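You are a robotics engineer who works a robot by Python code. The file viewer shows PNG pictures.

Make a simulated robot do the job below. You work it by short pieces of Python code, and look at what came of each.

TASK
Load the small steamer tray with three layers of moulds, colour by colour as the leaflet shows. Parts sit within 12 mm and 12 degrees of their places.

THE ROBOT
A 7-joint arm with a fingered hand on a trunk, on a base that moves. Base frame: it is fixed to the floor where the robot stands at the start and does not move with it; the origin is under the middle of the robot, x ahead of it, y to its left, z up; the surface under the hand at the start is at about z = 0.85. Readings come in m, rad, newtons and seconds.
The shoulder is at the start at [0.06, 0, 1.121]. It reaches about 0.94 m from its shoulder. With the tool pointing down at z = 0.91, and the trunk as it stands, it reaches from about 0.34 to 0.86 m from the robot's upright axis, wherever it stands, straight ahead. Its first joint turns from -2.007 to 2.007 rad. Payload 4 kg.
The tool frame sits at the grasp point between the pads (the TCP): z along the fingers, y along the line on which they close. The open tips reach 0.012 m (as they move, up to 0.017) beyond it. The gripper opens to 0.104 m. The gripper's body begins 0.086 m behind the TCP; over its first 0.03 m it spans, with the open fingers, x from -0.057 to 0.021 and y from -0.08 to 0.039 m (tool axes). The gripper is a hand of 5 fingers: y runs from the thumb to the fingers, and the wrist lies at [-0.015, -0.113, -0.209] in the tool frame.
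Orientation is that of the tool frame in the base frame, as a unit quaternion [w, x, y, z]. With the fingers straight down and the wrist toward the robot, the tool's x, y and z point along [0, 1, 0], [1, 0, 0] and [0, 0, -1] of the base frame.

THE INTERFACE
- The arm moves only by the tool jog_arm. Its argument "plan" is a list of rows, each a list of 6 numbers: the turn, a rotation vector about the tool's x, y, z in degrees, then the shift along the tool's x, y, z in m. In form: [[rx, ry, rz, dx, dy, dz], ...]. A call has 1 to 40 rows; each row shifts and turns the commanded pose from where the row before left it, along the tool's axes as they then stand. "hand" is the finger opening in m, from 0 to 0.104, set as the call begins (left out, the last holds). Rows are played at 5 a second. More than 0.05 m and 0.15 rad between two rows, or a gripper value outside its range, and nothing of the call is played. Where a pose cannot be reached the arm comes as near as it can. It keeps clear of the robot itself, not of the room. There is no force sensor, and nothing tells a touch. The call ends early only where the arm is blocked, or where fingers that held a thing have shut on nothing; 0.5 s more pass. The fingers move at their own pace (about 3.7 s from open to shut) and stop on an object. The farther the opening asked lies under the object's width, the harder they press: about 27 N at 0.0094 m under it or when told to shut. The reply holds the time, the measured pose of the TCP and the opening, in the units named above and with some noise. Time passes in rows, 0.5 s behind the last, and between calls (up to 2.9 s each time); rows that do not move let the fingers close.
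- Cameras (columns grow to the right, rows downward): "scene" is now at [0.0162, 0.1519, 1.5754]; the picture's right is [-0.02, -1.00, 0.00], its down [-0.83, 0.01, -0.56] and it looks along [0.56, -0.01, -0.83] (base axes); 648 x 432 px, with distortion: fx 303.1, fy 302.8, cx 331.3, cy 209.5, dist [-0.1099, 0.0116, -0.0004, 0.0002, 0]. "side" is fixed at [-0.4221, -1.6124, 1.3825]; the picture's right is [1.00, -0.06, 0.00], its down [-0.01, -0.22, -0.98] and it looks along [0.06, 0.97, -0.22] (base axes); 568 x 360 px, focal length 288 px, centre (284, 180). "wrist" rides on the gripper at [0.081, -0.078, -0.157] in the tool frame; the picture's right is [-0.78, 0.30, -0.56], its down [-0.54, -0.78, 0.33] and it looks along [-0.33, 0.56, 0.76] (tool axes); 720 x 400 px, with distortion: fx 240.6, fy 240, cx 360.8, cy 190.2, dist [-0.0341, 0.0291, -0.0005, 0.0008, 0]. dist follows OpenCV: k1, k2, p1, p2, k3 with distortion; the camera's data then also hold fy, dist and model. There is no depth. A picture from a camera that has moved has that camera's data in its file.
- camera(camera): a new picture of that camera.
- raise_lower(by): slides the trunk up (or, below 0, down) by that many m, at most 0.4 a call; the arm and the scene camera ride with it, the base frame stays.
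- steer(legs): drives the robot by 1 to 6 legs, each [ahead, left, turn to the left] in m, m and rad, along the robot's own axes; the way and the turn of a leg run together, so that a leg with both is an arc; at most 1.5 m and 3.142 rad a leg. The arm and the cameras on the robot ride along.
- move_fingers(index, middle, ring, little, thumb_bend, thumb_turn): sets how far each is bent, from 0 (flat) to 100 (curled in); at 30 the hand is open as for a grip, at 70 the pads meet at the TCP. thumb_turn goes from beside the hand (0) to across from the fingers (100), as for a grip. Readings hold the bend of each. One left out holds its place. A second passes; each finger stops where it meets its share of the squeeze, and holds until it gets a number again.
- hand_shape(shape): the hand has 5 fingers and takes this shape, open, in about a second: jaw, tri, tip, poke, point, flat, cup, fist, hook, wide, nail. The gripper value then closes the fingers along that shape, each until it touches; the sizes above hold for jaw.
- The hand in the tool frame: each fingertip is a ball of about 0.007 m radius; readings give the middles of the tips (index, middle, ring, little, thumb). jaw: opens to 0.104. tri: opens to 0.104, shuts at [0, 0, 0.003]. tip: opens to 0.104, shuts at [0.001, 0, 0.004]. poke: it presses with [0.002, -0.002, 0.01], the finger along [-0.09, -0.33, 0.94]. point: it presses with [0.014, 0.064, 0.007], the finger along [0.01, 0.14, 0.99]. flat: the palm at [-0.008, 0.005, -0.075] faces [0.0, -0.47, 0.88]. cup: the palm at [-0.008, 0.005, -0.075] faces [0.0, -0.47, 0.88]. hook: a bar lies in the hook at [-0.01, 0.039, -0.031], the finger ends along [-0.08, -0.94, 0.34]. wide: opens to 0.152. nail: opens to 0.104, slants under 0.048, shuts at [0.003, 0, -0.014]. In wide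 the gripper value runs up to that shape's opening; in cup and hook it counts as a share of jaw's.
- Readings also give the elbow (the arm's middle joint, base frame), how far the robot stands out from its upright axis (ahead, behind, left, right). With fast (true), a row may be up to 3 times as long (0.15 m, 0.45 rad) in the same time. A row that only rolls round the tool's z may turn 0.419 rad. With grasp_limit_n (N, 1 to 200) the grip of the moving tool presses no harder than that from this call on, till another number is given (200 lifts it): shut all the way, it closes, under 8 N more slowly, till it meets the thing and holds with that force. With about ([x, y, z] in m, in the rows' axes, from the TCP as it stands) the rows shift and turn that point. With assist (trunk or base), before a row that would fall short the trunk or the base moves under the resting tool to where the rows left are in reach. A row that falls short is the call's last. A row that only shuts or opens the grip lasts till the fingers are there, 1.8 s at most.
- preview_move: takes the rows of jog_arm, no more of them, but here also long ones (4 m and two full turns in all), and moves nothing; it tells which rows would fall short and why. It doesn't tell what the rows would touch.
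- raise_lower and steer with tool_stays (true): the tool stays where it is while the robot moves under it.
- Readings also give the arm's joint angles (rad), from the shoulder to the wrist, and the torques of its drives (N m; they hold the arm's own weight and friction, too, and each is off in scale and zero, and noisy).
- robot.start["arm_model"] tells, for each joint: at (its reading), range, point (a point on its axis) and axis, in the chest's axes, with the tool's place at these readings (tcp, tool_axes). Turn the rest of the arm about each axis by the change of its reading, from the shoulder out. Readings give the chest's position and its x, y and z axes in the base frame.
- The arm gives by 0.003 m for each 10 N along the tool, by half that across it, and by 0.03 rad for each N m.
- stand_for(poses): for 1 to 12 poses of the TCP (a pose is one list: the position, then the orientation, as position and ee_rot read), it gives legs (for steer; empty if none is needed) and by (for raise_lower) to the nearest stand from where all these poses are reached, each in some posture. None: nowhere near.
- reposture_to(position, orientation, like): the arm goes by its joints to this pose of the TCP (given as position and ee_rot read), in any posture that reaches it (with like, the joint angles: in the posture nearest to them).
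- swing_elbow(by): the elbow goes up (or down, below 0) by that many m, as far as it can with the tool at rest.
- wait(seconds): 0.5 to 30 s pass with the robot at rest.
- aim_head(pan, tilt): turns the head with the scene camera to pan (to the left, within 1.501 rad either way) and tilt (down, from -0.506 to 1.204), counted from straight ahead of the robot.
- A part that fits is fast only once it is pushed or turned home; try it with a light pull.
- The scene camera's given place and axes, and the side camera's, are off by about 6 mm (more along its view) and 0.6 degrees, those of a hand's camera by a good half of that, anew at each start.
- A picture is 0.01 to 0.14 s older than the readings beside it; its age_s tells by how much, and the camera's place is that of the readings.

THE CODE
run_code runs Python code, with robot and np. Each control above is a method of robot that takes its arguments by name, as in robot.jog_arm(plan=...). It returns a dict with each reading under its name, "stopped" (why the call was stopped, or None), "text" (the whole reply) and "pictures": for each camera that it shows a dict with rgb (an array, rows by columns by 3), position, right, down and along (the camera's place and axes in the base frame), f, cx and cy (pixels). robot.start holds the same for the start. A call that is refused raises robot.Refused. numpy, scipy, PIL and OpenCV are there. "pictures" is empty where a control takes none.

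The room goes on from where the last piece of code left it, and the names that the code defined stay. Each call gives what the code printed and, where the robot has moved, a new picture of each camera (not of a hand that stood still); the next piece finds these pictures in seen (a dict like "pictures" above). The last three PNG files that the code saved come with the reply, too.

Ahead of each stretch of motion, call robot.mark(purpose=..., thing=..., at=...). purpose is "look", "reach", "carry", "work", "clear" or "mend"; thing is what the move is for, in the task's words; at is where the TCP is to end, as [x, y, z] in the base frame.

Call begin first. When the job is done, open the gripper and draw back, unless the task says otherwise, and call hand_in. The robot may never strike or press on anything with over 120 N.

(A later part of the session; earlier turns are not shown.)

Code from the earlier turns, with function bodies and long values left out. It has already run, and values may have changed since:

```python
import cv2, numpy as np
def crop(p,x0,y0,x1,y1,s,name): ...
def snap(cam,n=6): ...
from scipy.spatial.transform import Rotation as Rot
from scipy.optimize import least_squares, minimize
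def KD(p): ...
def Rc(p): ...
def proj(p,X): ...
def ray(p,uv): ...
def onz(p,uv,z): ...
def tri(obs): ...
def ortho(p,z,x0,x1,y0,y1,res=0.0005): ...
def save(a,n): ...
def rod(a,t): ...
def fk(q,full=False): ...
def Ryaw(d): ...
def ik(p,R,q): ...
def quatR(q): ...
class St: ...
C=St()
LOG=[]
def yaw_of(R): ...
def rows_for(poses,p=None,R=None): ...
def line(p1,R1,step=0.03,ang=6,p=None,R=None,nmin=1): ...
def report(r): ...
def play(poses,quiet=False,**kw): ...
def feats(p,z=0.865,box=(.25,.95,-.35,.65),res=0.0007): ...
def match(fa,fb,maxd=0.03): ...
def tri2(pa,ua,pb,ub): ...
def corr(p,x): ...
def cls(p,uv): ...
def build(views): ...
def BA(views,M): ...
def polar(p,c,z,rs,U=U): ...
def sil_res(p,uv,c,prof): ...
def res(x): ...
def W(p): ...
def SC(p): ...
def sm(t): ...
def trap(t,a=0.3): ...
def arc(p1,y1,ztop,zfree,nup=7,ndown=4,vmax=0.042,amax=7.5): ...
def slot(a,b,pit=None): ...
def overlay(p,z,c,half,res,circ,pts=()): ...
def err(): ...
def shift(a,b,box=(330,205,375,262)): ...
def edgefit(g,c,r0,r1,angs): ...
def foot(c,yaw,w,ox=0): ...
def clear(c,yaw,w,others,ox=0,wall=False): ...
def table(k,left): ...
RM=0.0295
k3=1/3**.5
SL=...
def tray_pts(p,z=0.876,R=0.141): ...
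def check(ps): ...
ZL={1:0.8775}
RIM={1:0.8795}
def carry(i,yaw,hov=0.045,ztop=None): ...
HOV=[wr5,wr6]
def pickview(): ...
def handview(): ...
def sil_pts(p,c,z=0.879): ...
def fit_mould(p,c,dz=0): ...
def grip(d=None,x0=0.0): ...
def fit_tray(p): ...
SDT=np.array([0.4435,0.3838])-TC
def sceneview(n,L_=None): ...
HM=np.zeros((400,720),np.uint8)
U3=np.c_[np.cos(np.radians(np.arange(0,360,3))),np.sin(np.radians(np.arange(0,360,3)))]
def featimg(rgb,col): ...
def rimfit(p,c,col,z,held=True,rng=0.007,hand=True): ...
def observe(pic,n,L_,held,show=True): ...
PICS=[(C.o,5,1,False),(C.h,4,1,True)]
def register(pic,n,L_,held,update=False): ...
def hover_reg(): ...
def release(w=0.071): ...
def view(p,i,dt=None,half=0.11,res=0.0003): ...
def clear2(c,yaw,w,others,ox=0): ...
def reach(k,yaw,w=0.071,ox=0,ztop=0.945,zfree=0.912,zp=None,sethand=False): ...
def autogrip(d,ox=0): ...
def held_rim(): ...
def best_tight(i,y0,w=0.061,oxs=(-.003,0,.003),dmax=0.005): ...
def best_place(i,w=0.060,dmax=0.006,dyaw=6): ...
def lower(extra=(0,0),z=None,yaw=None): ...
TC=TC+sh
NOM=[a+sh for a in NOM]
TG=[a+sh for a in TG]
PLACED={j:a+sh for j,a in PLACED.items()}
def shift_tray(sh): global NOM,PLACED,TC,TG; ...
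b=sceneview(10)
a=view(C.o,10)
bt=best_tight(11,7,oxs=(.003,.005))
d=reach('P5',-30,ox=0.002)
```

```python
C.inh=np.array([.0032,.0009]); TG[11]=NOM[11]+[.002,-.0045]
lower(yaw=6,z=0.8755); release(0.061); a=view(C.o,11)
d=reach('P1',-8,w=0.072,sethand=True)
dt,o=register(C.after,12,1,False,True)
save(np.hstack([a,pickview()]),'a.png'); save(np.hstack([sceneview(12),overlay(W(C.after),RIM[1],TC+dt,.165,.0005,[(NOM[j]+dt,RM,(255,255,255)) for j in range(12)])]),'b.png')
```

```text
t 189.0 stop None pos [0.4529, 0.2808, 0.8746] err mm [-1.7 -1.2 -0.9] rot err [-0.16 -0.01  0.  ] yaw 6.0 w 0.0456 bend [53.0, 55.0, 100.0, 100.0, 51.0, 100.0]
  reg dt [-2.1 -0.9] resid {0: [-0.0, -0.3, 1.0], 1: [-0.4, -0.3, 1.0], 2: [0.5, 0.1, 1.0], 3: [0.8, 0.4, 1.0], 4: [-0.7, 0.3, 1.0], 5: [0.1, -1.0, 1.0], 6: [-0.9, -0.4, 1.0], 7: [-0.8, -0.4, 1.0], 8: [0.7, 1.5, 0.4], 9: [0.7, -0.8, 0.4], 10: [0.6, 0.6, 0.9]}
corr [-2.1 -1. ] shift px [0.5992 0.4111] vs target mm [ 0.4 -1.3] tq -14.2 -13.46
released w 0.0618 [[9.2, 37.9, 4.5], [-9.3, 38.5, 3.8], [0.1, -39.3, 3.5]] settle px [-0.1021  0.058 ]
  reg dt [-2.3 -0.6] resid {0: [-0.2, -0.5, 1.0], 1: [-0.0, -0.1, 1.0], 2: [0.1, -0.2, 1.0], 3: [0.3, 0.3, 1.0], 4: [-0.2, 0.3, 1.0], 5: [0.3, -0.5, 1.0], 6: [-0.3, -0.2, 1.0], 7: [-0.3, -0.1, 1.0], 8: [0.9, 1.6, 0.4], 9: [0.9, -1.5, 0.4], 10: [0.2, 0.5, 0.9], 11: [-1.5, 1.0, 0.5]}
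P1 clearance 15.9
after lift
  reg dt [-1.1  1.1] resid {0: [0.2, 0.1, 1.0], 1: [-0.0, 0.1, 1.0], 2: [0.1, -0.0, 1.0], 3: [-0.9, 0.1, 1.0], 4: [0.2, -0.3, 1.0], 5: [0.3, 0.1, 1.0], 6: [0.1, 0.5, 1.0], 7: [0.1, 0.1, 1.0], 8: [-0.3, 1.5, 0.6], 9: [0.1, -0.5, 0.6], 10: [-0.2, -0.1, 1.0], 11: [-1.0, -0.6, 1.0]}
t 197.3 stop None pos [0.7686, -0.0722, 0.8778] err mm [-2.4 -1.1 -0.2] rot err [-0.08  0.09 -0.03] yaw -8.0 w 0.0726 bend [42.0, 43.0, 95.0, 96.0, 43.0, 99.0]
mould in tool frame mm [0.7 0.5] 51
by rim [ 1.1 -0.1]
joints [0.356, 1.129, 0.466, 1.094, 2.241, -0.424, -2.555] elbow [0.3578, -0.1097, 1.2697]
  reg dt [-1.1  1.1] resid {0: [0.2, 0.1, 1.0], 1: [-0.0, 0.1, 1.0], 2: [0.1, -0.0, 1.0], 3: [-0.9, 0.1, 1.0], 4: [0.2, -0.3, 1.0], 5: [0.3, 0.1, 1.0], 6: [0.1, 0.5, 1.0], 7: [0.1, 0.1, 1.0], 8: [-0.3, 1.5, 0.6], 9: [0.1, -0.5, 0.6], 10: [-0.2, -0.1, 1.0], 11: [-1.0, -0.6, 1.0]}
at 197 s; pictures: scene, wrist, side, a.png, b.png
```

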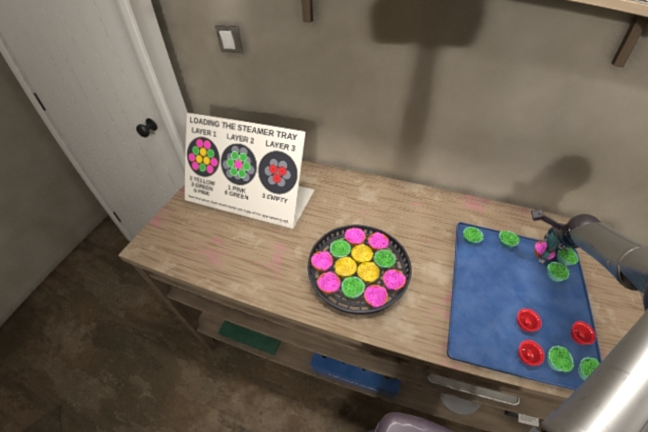

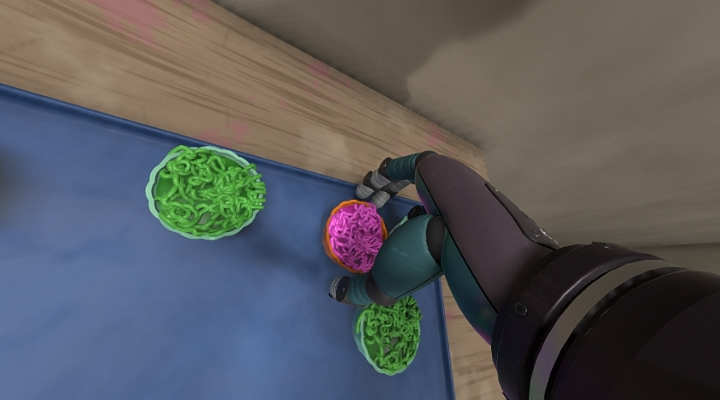

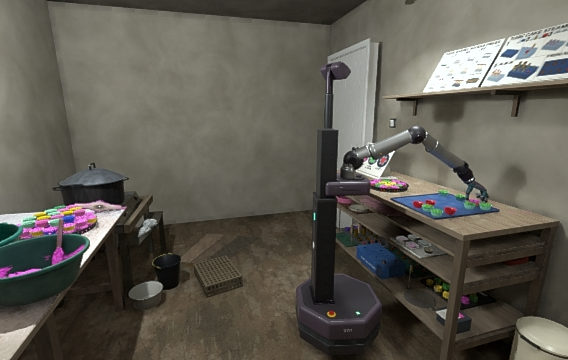

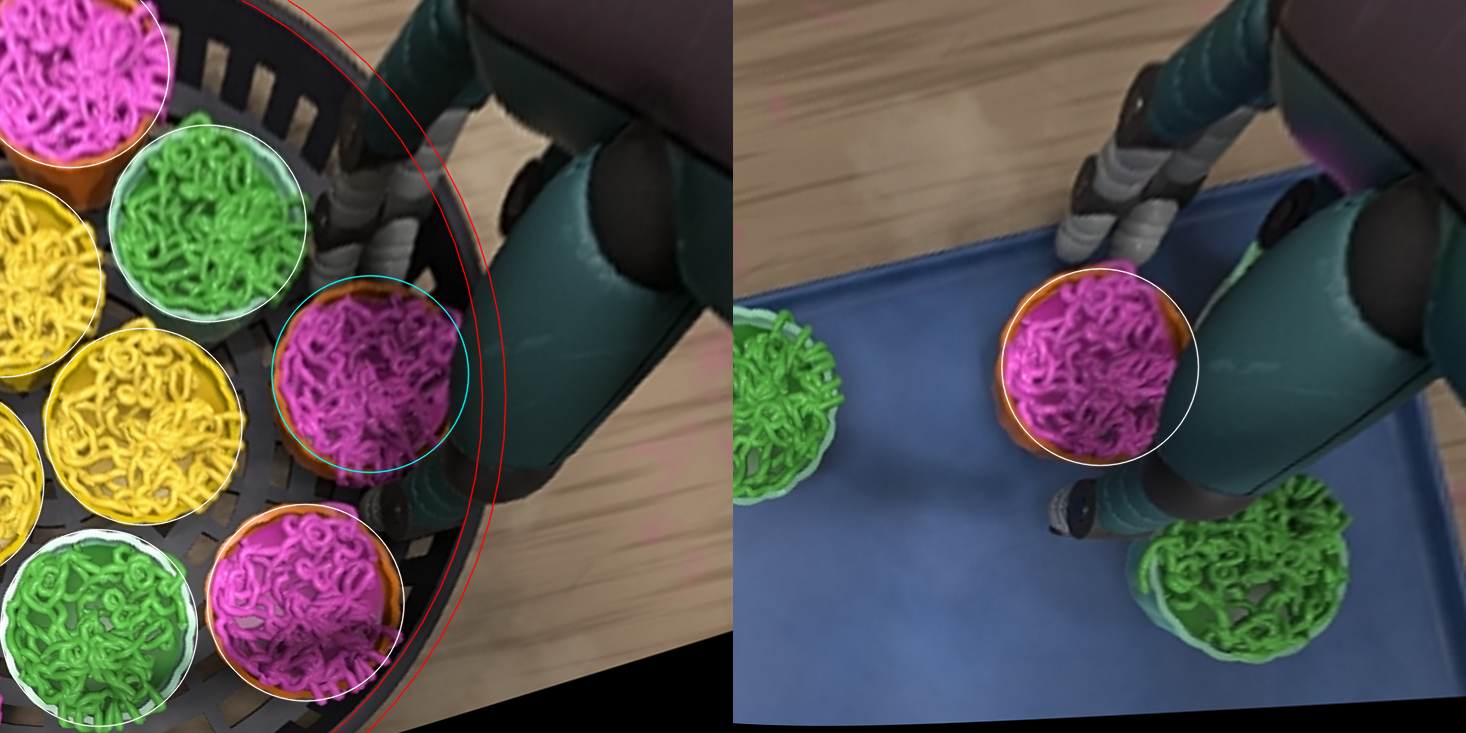

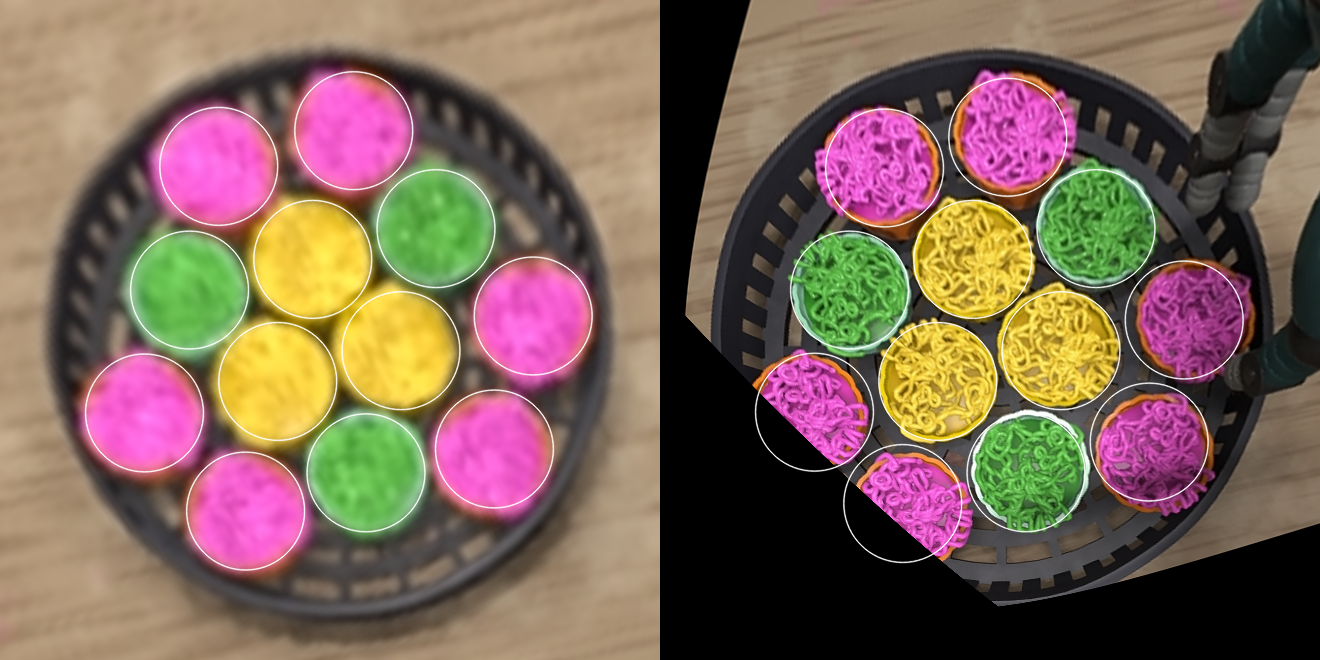

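```python
shift_tray([-.001,-.0004])
ZL[2]=ZL[1]+0.0305; RIM[2]=RIM[1]+0.029
autogrip(d); carry(12,30); hover_reg(); held_rim()
def lower(extra=(0,0),z=None,yaw=None):
    i=C.i; L_=SL[i][1]; HOV.append(C.h); y0=yaw_of(C.R); y1=y0 if yaw is None else yaw
    d=TG[i]+C.dt+np.array(extra)-(np.array(C.r['position'][:2])+Ryaw(y1)[:2,:2]@C.inh); assert np.linalg.norm(d)<0.009,d
    p0=C.p.copy(); z1=z or ZL[L_]; n=6
    ps=[(np.r_[p0[:2]+d*sm(k/2),p0[2]+(z1-p0[2])*s],Ryaw(y0+(y1-y0)*sm(k/3))) for k,s in zip(range(1,n+1),(.12,.36,.64,.85,.96,1))]
    r=play(ps); C.d=snap('wrist',3); dt,o=register(C.d,i,L_,True,True)
    if dt is None: dt,o=register(C.d,i,L_-1,True)
    C.dl=C.dt if dt is None else dt
    m=np.array(r['position'][:2])+C.R[:2,:2]@C.inh-C.dl; C.sh=shift(C.h,C.d)
    print('corr',np.round(d*1e3,1),'shift px',C.sh,'vs target mm',np.round((m-TG[i])*1e3,1),'tq',r['joint torques'][1],LOG[-2]['joint torques'][1])
    PLACED[i]=m
    assert np.linalg.norm(C.sh)<2.5
lower()
save(np.hstack([view(C.d,12),overlay(W(C.d),RIM[1],TC,.11,.0003,[(PLACED[j]+C.dl,RM,(255,255,255)) for j in range(12)])]),'a.png')
```

```text
grip w 0.0472 tips [[8.8, 30.1, 3.6], [-9.1, 27.9, 4.1], [-0.4, -34.0, 2.9]] in hand [0.2 0.5] 45 moved px [ 0.8266 -1.1679]
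t 205.3 stop None pos [0.4454, 0.3872, 0.9519] err mm [-2.5  0.9  0.1] rot err [-0.04  0.16 -0.16] yaw 29.8 w 0.0468 bend [53.0, 54.0, 100.0, 100.0, 52.0, 100.0]
joints [-0.572, 0.597, 0.314, 1.805, 1.902, -0.347, -1.772] elbow [0.2259, 0.1074, 1.4143]
slip px [-0.0322  0.2511]
tray seen off mm [ 1.4 -0.6] 115 0.0006
  reg dt [0.2 0.2] resid {1: [-0.2, 0.2, 1.0], 2: [-0.5, -0.3, 0.5], 3: [0.1, 0.2, 1.0], 5: [0.4, 0.2, 1.0], 6: [-0.1, 0.4, 0.7], 8: [-0.0, -0.8, 1.0], 9: [0.3, 0.0, 1.0], 10: [0.1, -0.4, 0.9], 11: [-0.4, -0.5, 0.7]}
held by rim [-0.9  0.8]
t 206.9 stop None pos [0.4464, 0.3854, 0.9067] err mm [-2.  -0.3 -0.1] rot err [-0.04  0.16 -0.26] yaw 29.7 w 0.0469 bend [53.0, 54.0, 100.0, 100.0, 52.0, 100.0]
  reg dt [0.2 1.7] resid {1: [-0.6, 0.7, 0.7], 2: [-0.5, -0.2, 0.4], 3: [0.5, 0.3, 1.0], 5: [0.0, -0.1, 1.0], 6: [-0.5, -0.3, 0.6], 8: [0.4, -0.7, 1.0], 9: [0.3, -0.6, 1.0], 10: [0.1, 0.5, 0.7], 11: [-0.8, 0.4, 0.8]}
corr [ 0.5 -0.6] shift px [0.0206 0.0251] vs target mm [-0.4 -3.2] tq -15.29 -14.87
at 207 s; pictures: scene, wrist, side, a.png
```

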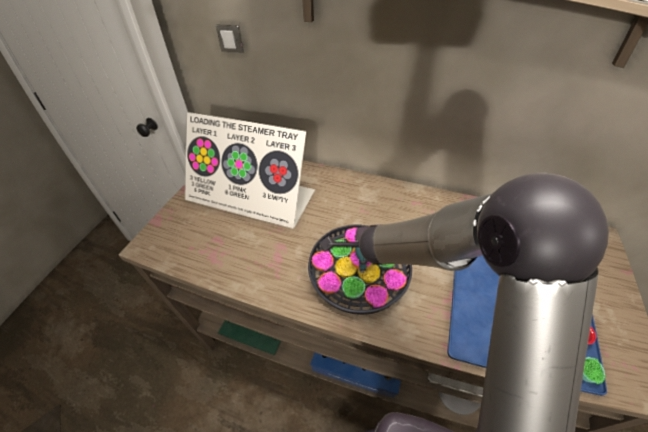

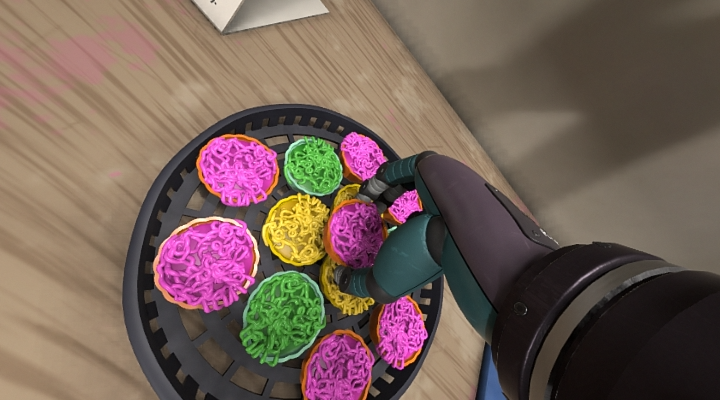

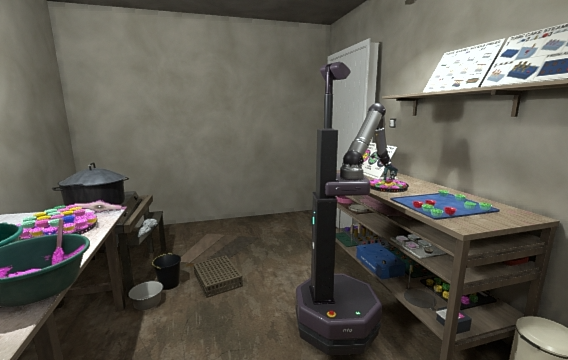

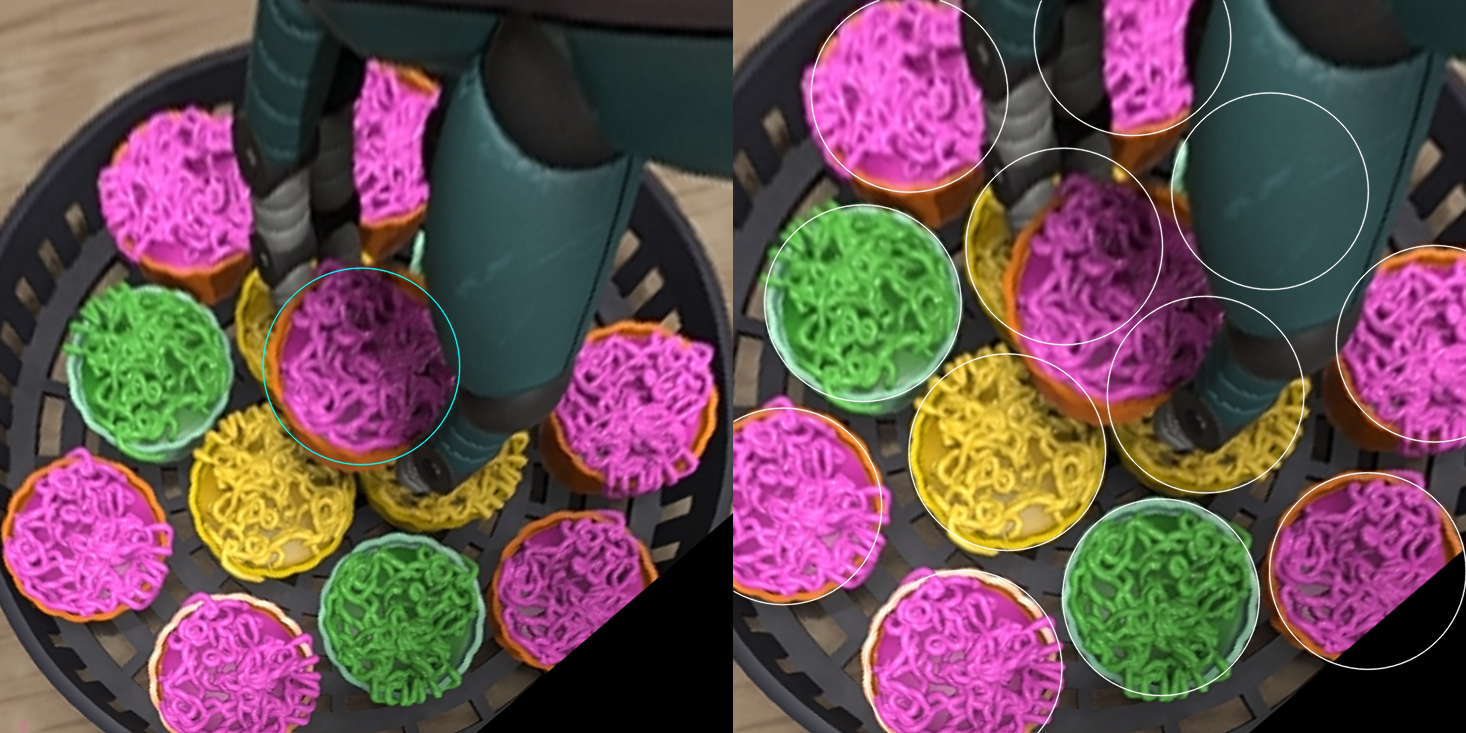

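```python
p0=C.p.copy(); prev=C.d
r=play([(p0+[.0003,.0028,-.0008],C.R),(p0+[.0003,.0028,-.0025],C.R)]); C.d=snap('wrist',3)
dt,o=register(C.d,12,1,True); C.dl=dt
m=np.array(r['position'][:2])+C.R[:2,:2]@C.inh-dt; PLACED[12]=m
print(shift(prev,C.d),(m-TG[12])*1e3,r['joint torques'],r['fingertips'])
# floor height below the rims, from pictures already taken
pairs=[]
for pic,n,L_,held in PICS:
    o=observe(pic,n,1,held,False); ks=[j for j in o if o[j][1]>.7 and j<6]
    if ks: pairs.append((W(pic),np.mean([o[j][0]-PLACED[j] for j in ks],0),n))
def woodimg(p):
    f=p['rgb'].astype(np.float32); w=((f[...,0]-f[...,2]>6)&(f[...,0]-f[...,2]<70)&(f[...,1]>f[...,2])&(f[...,1]<f[...,0])&(f[...,2]>.55*f[...,0]))
    t=(f[...,2]>=f[...,0])&(f.max(2)-f.min(2)<22); q=dict(p); q['rgb']=np.dstack([w,(w|t)&(HM==0),w]).astype(np.float32); return q
for z in np.arange(0.845,0.858,0.0015):
    I=[ortho(woodimg(p),z,TC[0]+d[0]-.13,TC[0]+d[0]+.13,TC[1]+d[1]-.13,TC[1]+d[1]+.13,.0005)[:519,:519] for p,d,n in pairs]
    yy,xx=np.mgrid[:519,:519]; ins=np.hypot(yy-260,xx-260)<250; A=[];B=[]
    for a in range(len(I)):
        for b in range(a):
            k=ins&(I[a][...,1]>.3)&(I[b][...,1]>.3); A.append(I[a][...,0][k]);B.append(I[b][...,0][k])
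    print(round(z,4),round(np.corrcoef(np.concatenate(A),np.concatenate(B))[0,1],3))
```

```text
t 207.8 stop None pos [0.4479, 0.3891, 0.9041] err mm [-0.8  0.6 -0.2] rot err [-0.08  0.31 -0.26] yaw 29.7 w 0.0398 bend [54.0, 59.0, 100.0, 100.0, 54.0, 100.0]
  reg dt [-0.9  1.1] resid {1: [-1.0, 0.5, 0.7], 2: [-0.6, -0.8, 0.3], 3: [0.4, 0.1, 1.0], 5: [0.3, 0.5, 1.0], 6: [0.6, 0.7, 0.6], 8: [-0.1, -0.5, 1.0], 9: [0.3, -0.1, 1.0], 10: [0.0, -0.5, 0.7], 11: [-0.5, -1.0, 0.8]}
[3.3569 2.8983] [2.2148 1.0837] [-0.35, -16.11, 1.16, -4.96, -0.21, -0.04, 0.19] [[0.0087, 0.0281, 0.0039], [-0.0089, 0.0213, 0.0034], [-0.0254, -0.0055, -0.0637], [-0.0353, -0.0059, -0.0692], [-0.0003, -0.0284, 0.0036]]
0.845 0.756
0.8465 0.81
0.848 0.848
0.8495 0.868
0.851 0.858
0.8525 0.815
0.854 0.752
0.8555 0.679
0.857 0.604
at 208 s; pictures: scene, wrist, side
```

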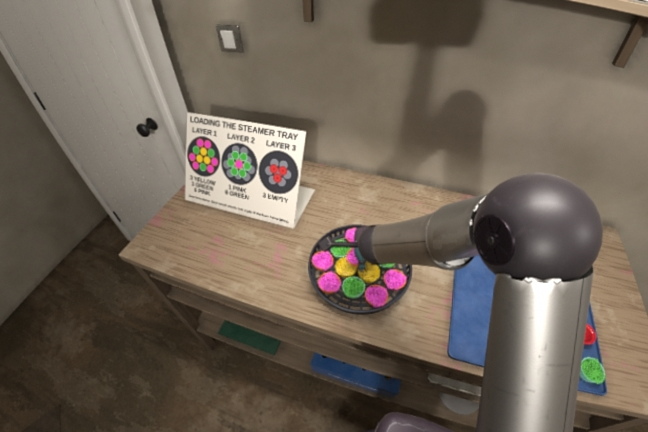

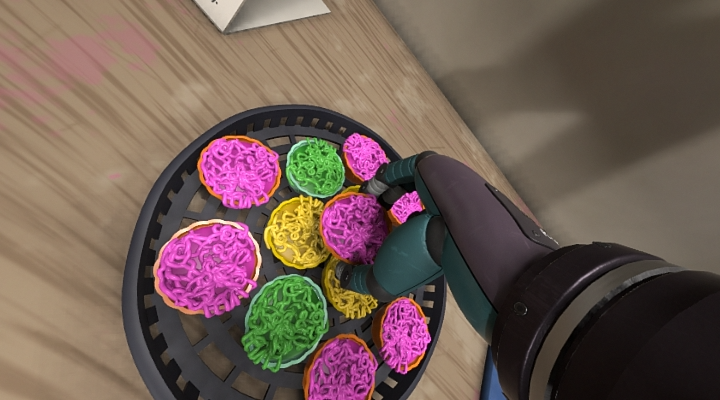

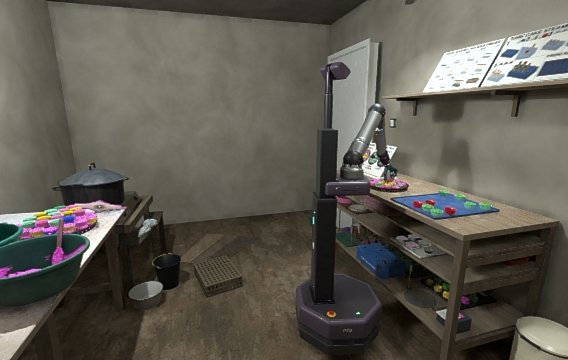

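```python
now=snap('wrist',5)
save(cv2.resize(np.hstack([p['rgb'][160:320,280:420] for p in(prev,C.d,now)]),None,fx=3.6,fy=3.6,interpolation=cv2.INTER_CUBIC),'a.png')
sd1=snap('side',8); crop(sd1,365,160,420,200,22,'b.png')
tcp=np.array(r['position'])
save(np.hstack([overlay(W(now),z,TC+dt,.055,.0002,[(TC+dt,RM,(255,255,255))]) for z in(.9095,.915,.92)]),'c.png')
```

```text
at 208 s; pictures: a.png, b.png, c.png
```

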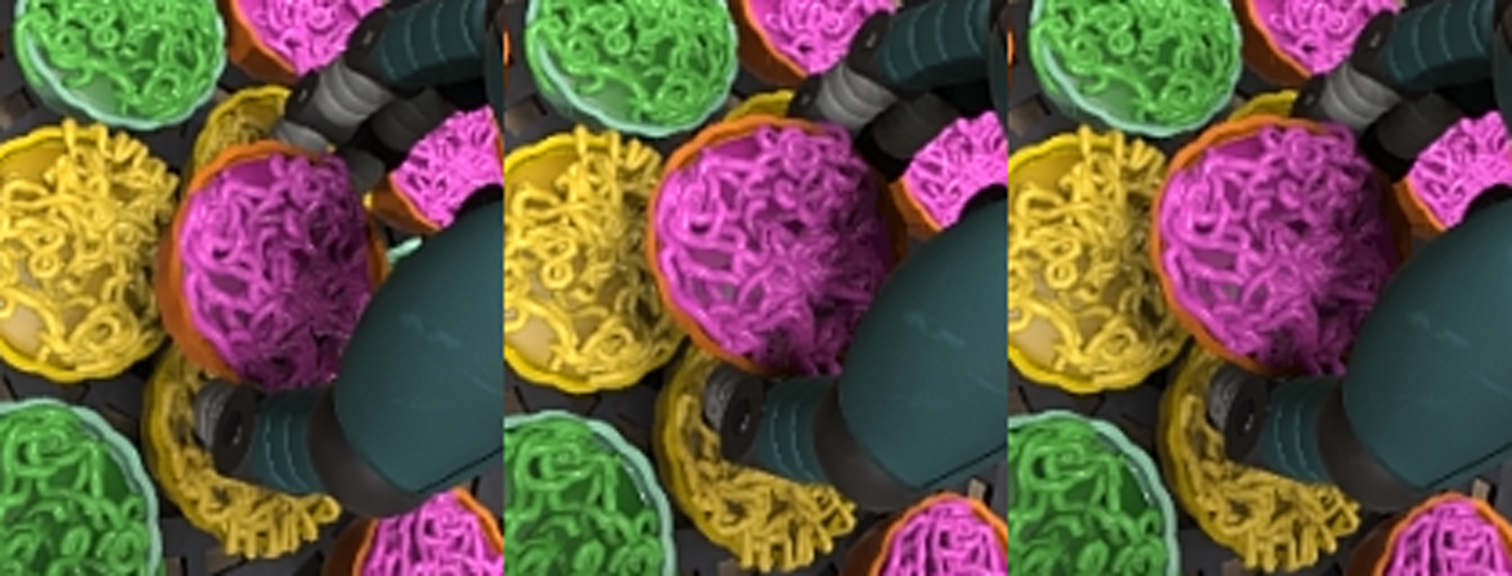

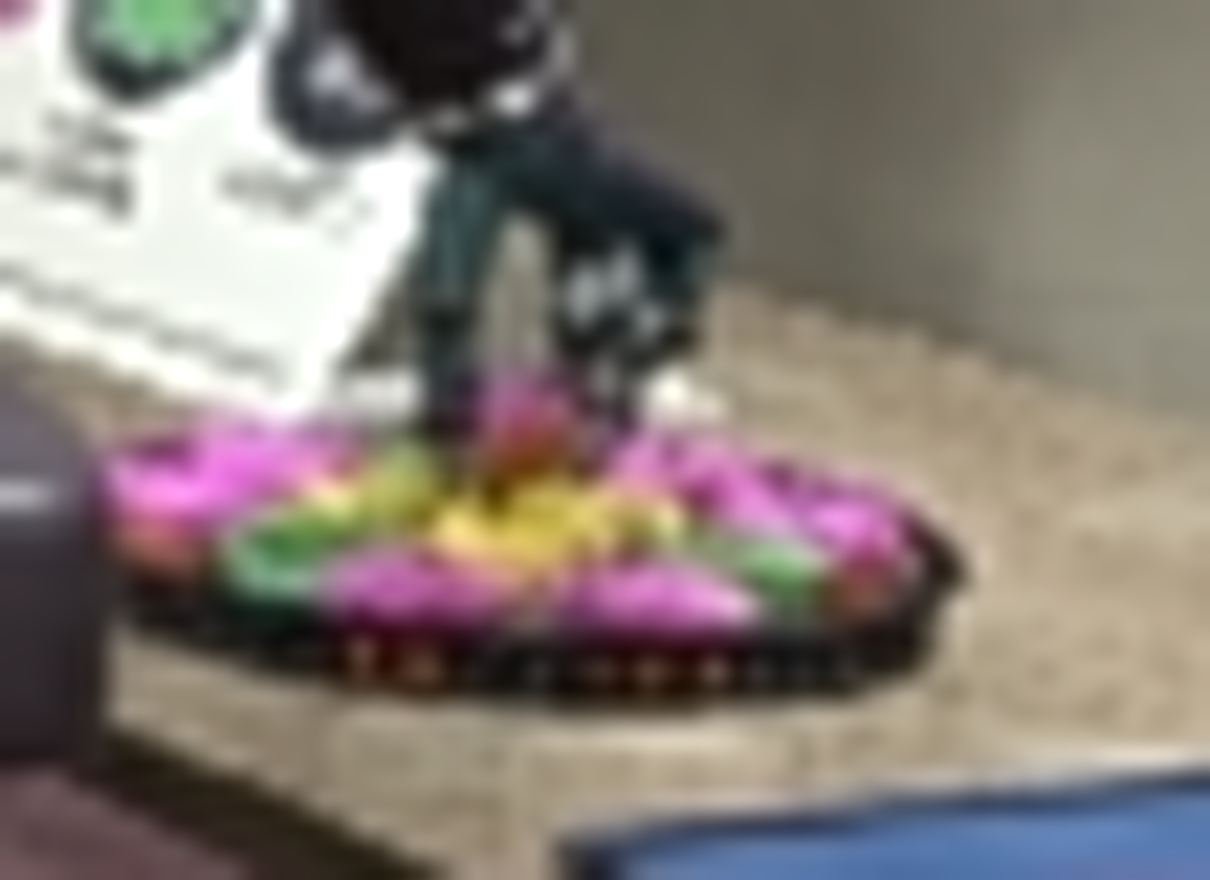

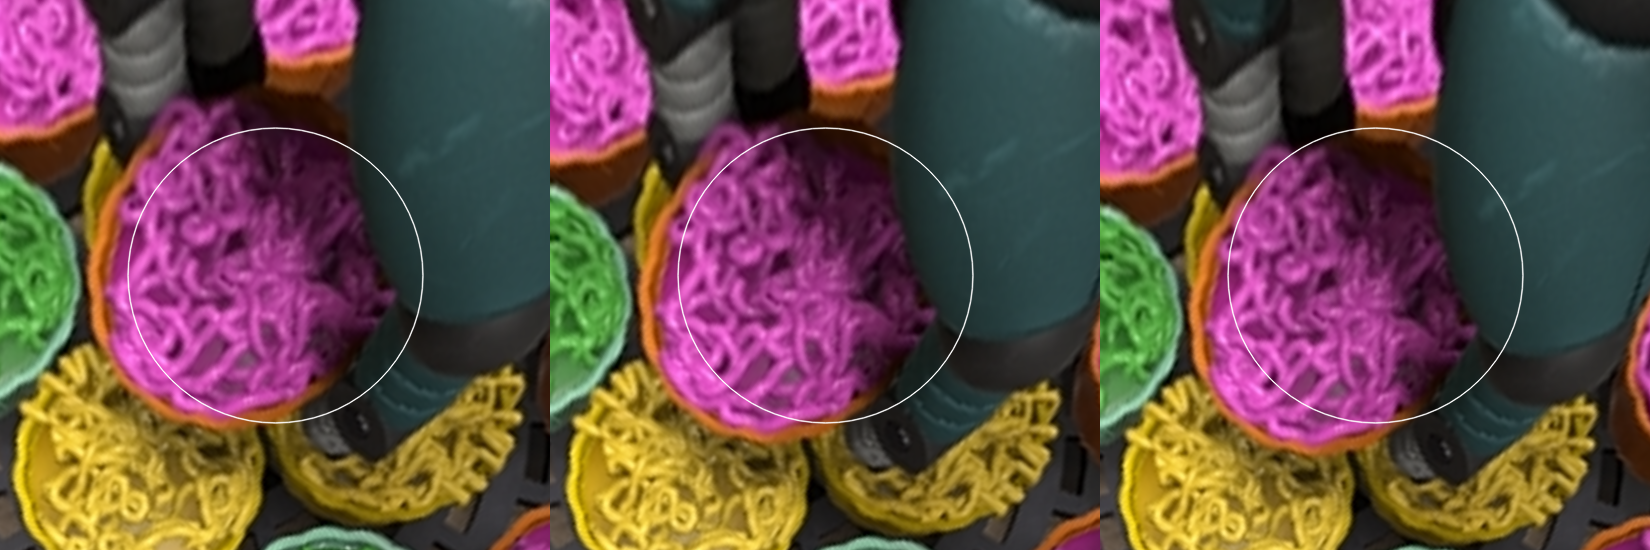

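```python
def rimpose(p,c0,col,mask=HM,starts=((0,0),)):
    F=cv2.GaussianBlur(featimg(p['rgb'],col),(0,0),0.5)
    def ring(x,r):
        Rm=Rot.from_rotvec([x[3]*.02,x[4]*.02,0]).as_matrix(); return c0+x[:3]*1e-3+r*np.c_[U3,np.zeros(len(U3))]@Rm.T
    def sp(I,X,b=0):
        uv=proj(p,X).astype(np.float32)[None]; return cv2.remap(I,uv[...,0],uv[...,1],cv2.INTER_LINEAR,borderMode=cv2.BORDER_CONSTANT,borderValue=b)[0]
    mk=mask.astype(np.float32)
    def cost(x):
        a=sp(F,ring(x,.0286)); v=1-sp(mk,ring(x,.0286),1)
        return -((np.clip(a-sp(F,ring(x,.0308)),0,60)+np.clip(a-sp(F,ring(x,.0264)),0,60))*v).sum()
    from scipy.optimize import differential_evolution
    s=differential_evolution(cost,[(-12,12),(-12,12),(-12,12),(-25,25),(-25,25)],seed=1,popsize=25,tol=1e-3,maxiter=150,polish=False)
    n=Rot.from_rotvec([s.x[3]*.02,s.x[4]*.02,0]).as_matrix()[:,2]
    return c0+s.x[:3]*1e-3,n,proj(p,ring(s.x,.0286))
ims=[]
for pic in (prev,now):
    c,n,uv=rimpose(W(pic),np.r_[TC+dt,0.912],'P')
    print('rim',(c-np.r_[TC+dt,RIM[1]])*1e3,'n',n,'tilt',np.degrees(np.arccos(n[2])),'base',(c-n*.03-np.r_[TC+dt,RIM[1]])*1e3)
    im=cv2.resize(pic['rgb'][180:290,300:410],None,fx=6,fy=6,interpolation=cv2.INTER_CUBIC)
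    for q in (uv-[300,180]+.5)*6: cv2.circle(im,tuple(int(a) for a in q),1,(255,255,255),-1)
    ims.append(im)
save(np.hstack(ims),'a.png')
```

```text
rim [ 5.9212 -1.9139 23.3257] n [-0.0406 -0.0024  0.9992] tilt 2.330639124018637 base [ 7.139  -1.8409 -6.6494]
rim [ 1.6224  8.2007 29.0935] n [-0.2108  0.194   0.9581] tilt 16.649365084372324 base [7.9467 2.3797 0.3512]
at 208 s; pictures: a.png
```

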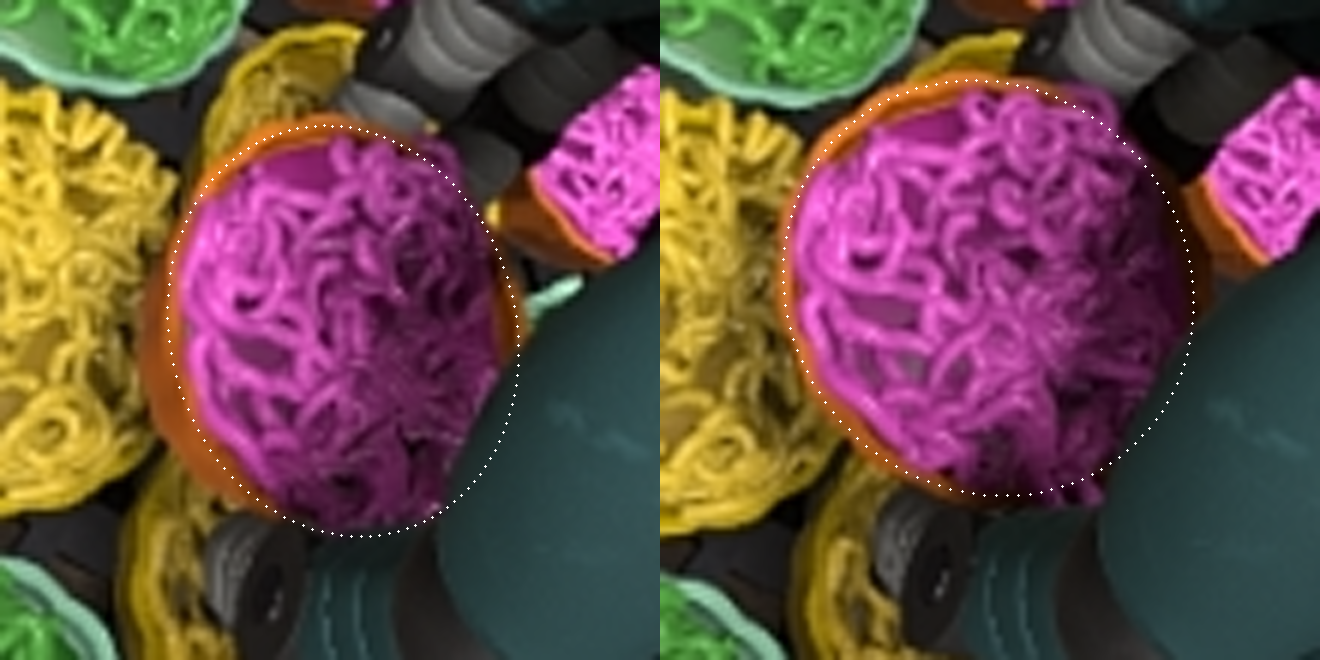

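```python
RIM[2]=RIM[1]+0.030
release(0.072)
dt,o=register(C.o,12,1,True); m,v=rimfit(W(C.o),TC+dt,'P',RIM[2],False,rng=.01); print((m-TC-dt)*1e3,v)
save(np.hstack([overlay(W(C.o),RIM[2],TC+dt,.066,.00018,[(m,RM,(255,255,255))]),overlay(W(C.o),RIM[1],TC,.11,.0003,[(PLACED[j]+dt,RM,(255,255,255)) for j in range(12)])]),'a.png')
```

```text
released w 0.0743 [[9.2, 42.7, 4.2], [-9.5, 43.0, 4.2], [-0.2, -43.8, 3.1]] settle px [-0.7187  0.4218]
  reg dt [-0.9  1.2] resid {1: [-1.1, 0.4, 0.7], 2: [-0.2, -0.9, 0.4], 3: [0.4, 0.0, 1.0], 5: [0.3, 0.4, 1.0], 6: [0.6, 0.6, 0.6], 8: [-0.1, -0.2, 1.0], 9: [0.2, -0.1, 1.0], 10: [0.0, -0.1, 0.7], 11: [-0.5, -1.1, 0.8]}
[9.2 1.6] 0.5
at 209 s; pictures: scene, wrist, side, a.png
```

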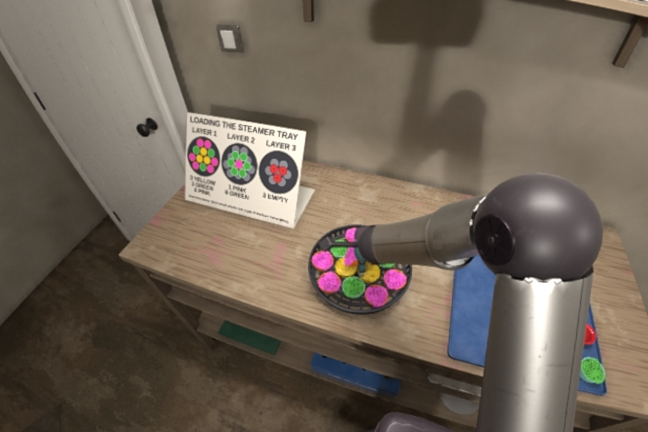

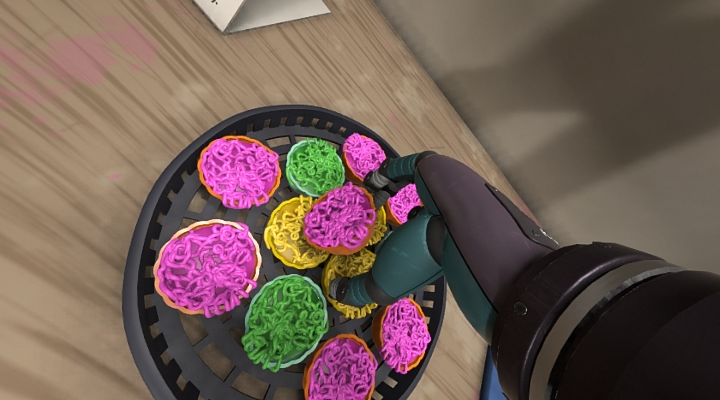

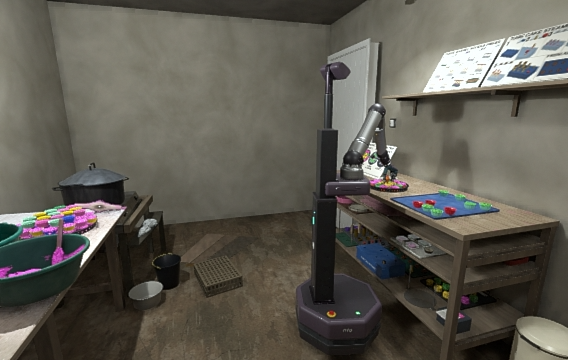

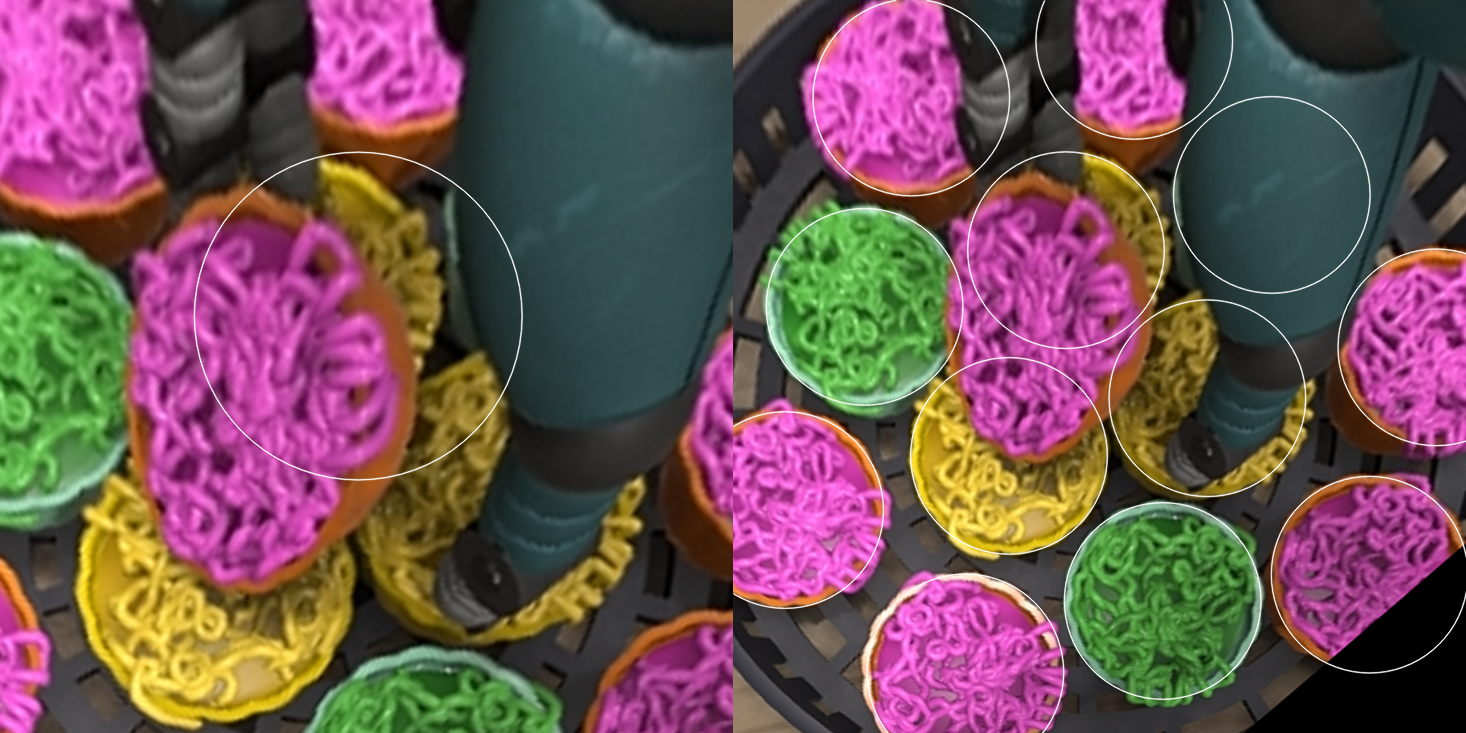

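```python
now2=snap('wrist',6); sd2=snap('side',8); sc6=snap('scene',8)
crop(now2,285,160,405,280,9,'a.png'); crop(sd2,365,160,420,200,18,'b.png'); crop(sc6,300,215,420,320,8,'c.png')
print(C.r['position'],C.p,C.r['joint angles'],TC,dt)
```

```text
[0.4478, 0.3891, 0.9043] [0.4487 0.3885 0.9043] [-0.682, 0.689, 0.175, 1.805, 1.637, -0.265, -1.463] [0.4469 0.3873] [-0.0009  0.0012]
at 209 s; pictures: a.png, b.png, c.png
```

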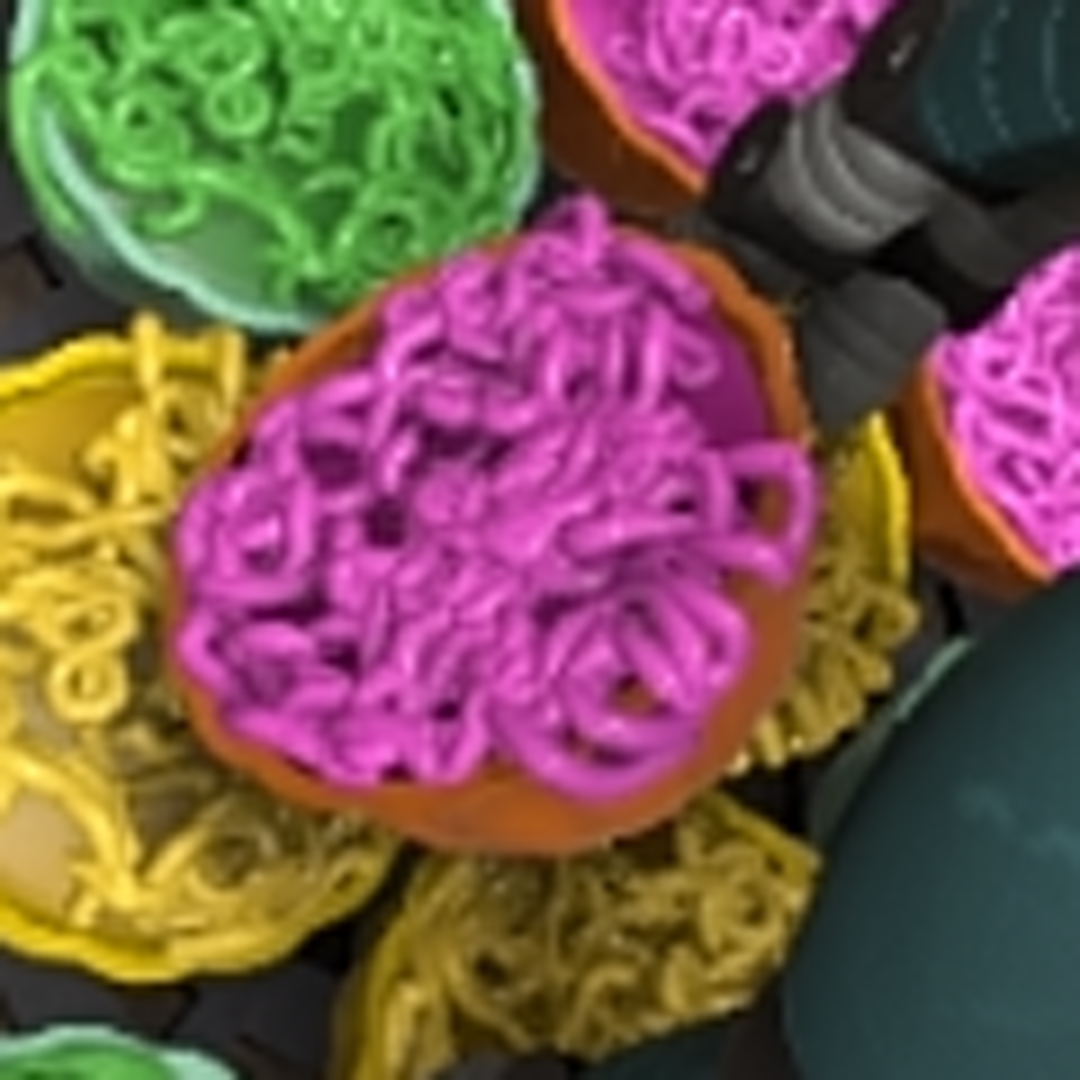

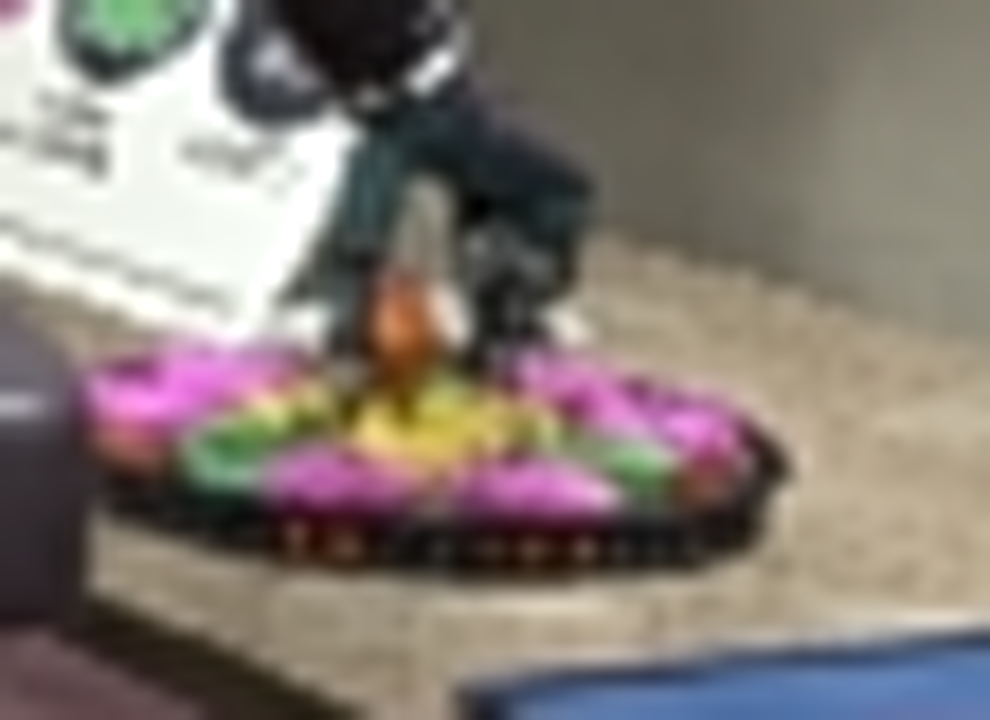

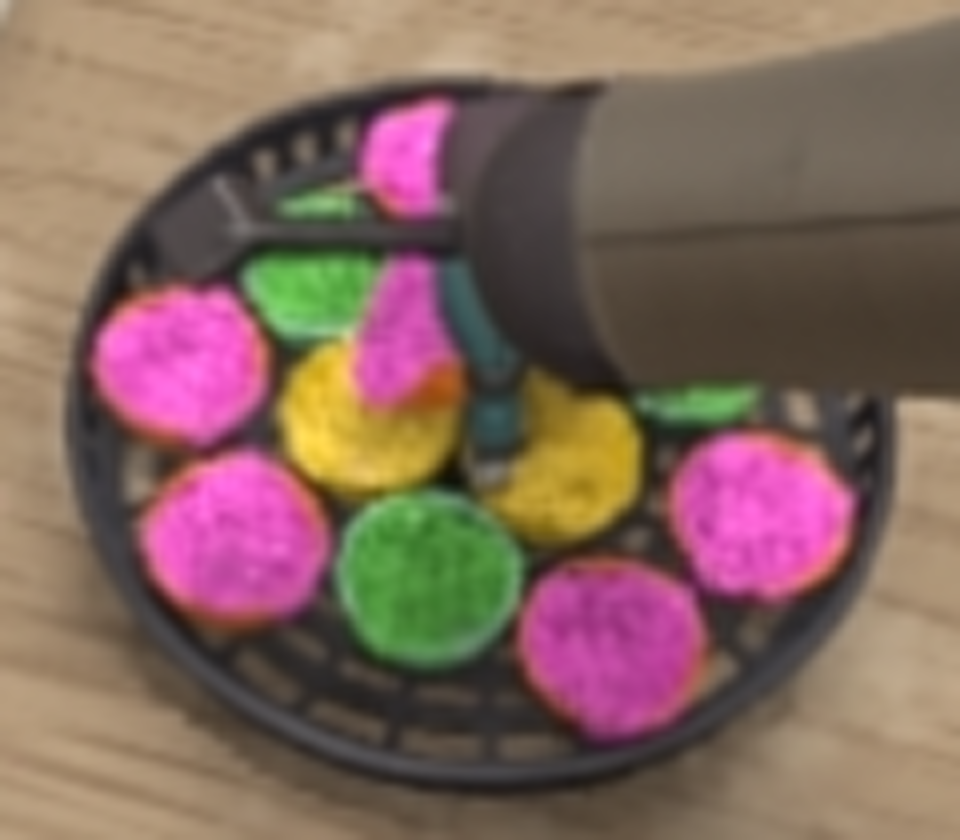

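```python
pts=np.array([(165,620),(172,530),(210,470),(262,385),(320,335),(385,285),(450,255),(520,232),(620,228),(700,245),(770,305),(800,390),(805,440),(195,700),(240,760),(350,792),(480,770),(735,600)])/9-.5+[285,160]
pw=W(now2)
def nvec(t,a): t,a=np.radians([t,a]); return np.array([np.sin(t)*np.cos(a),np.sin(t)*np.sin(a),np.cos(t)])
def fitcircle(pw,pts,c0,t0,a0,R=0.0298):
    d=ray(pw,pts); o=pw['position']
    def f(x):
        n=nvec(x[3],x[4]); X=o+d*(((x[:3]-o)@n)/(d@n))[:,None]; return np.linalg.norm(X-x[:3],axis=1)-R
    s=least_squares(f,np.r_[c0,t0,a0],x_scale=[.001]*3+[1,1]); return s.x,np.std(s.fun)
def cone(c,n):
    e1=np.cross(n,[0.01,0,1.]); e1/=np.linalg.norm(e1); e2=np.cross(n,e1); D=U3[:,:1]*e1+U3[:,1:]*e2
    return np.r_[c+.0298*D,c-.03*n+.0195*D]
def drawon(p,X,box,s):
    x0,y0,x1,y1=box; im=cv2.resize(p['rgb'][y0:y1,x0:x1],None,fx=s,fy=s,interpolation=cv2.INTER_CUBIC)
    for q in (proj(p,X)-[x0,y0]+.5)*s: cv2.circle(im,tuple(int(a) for a in q),1,(255,255,255),-1)
    return im
for t0,a0 in((70,100),(30,250),(40,100)): print(fitcircle(pw,pts,[.447,.41,.91],t0,a0))
xf,_=fitcircle(pw,pts,[.447,.41,.91],70,100); X=cone(xf[:3],nvec(*xf[3:])); print(X[:120,2].min(),X[120:,2].min(),X[:,2].max())
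save(np.hstack([drawon(pw,X,(285,160,405,280),6),drawon(SC(sc6),X+np.r_[SDT-dt,0],(325,230,385,290),12)]),'a.png')
print('in tool frame',C.R.T@(xf[:3]-C.r['position']),C.R.T@nvec(*xf[3:]))
```

```text
(array([  0.4376,   0.4135,   0.9109,  58.5157, 117.0688]), np.float64(0.00034814886481027857))
(array([  0.4377,   0.4088,   0.9114,  50.3854, 242.1501]), np.float64(0.00032223888793433367))
(array([  0.4376,   0.4135,   0.9109,  58.5157, 117.0688]), np.float64(0.00034814886478911077))
0.8855124703498529 0.8786277066630113 0.9363355917560652
in tool frame [ 0.0262  0.0034 -0.0066] [ 0.8517  0.0436 -0.5223]
at 209 s; pictures: a.png
```

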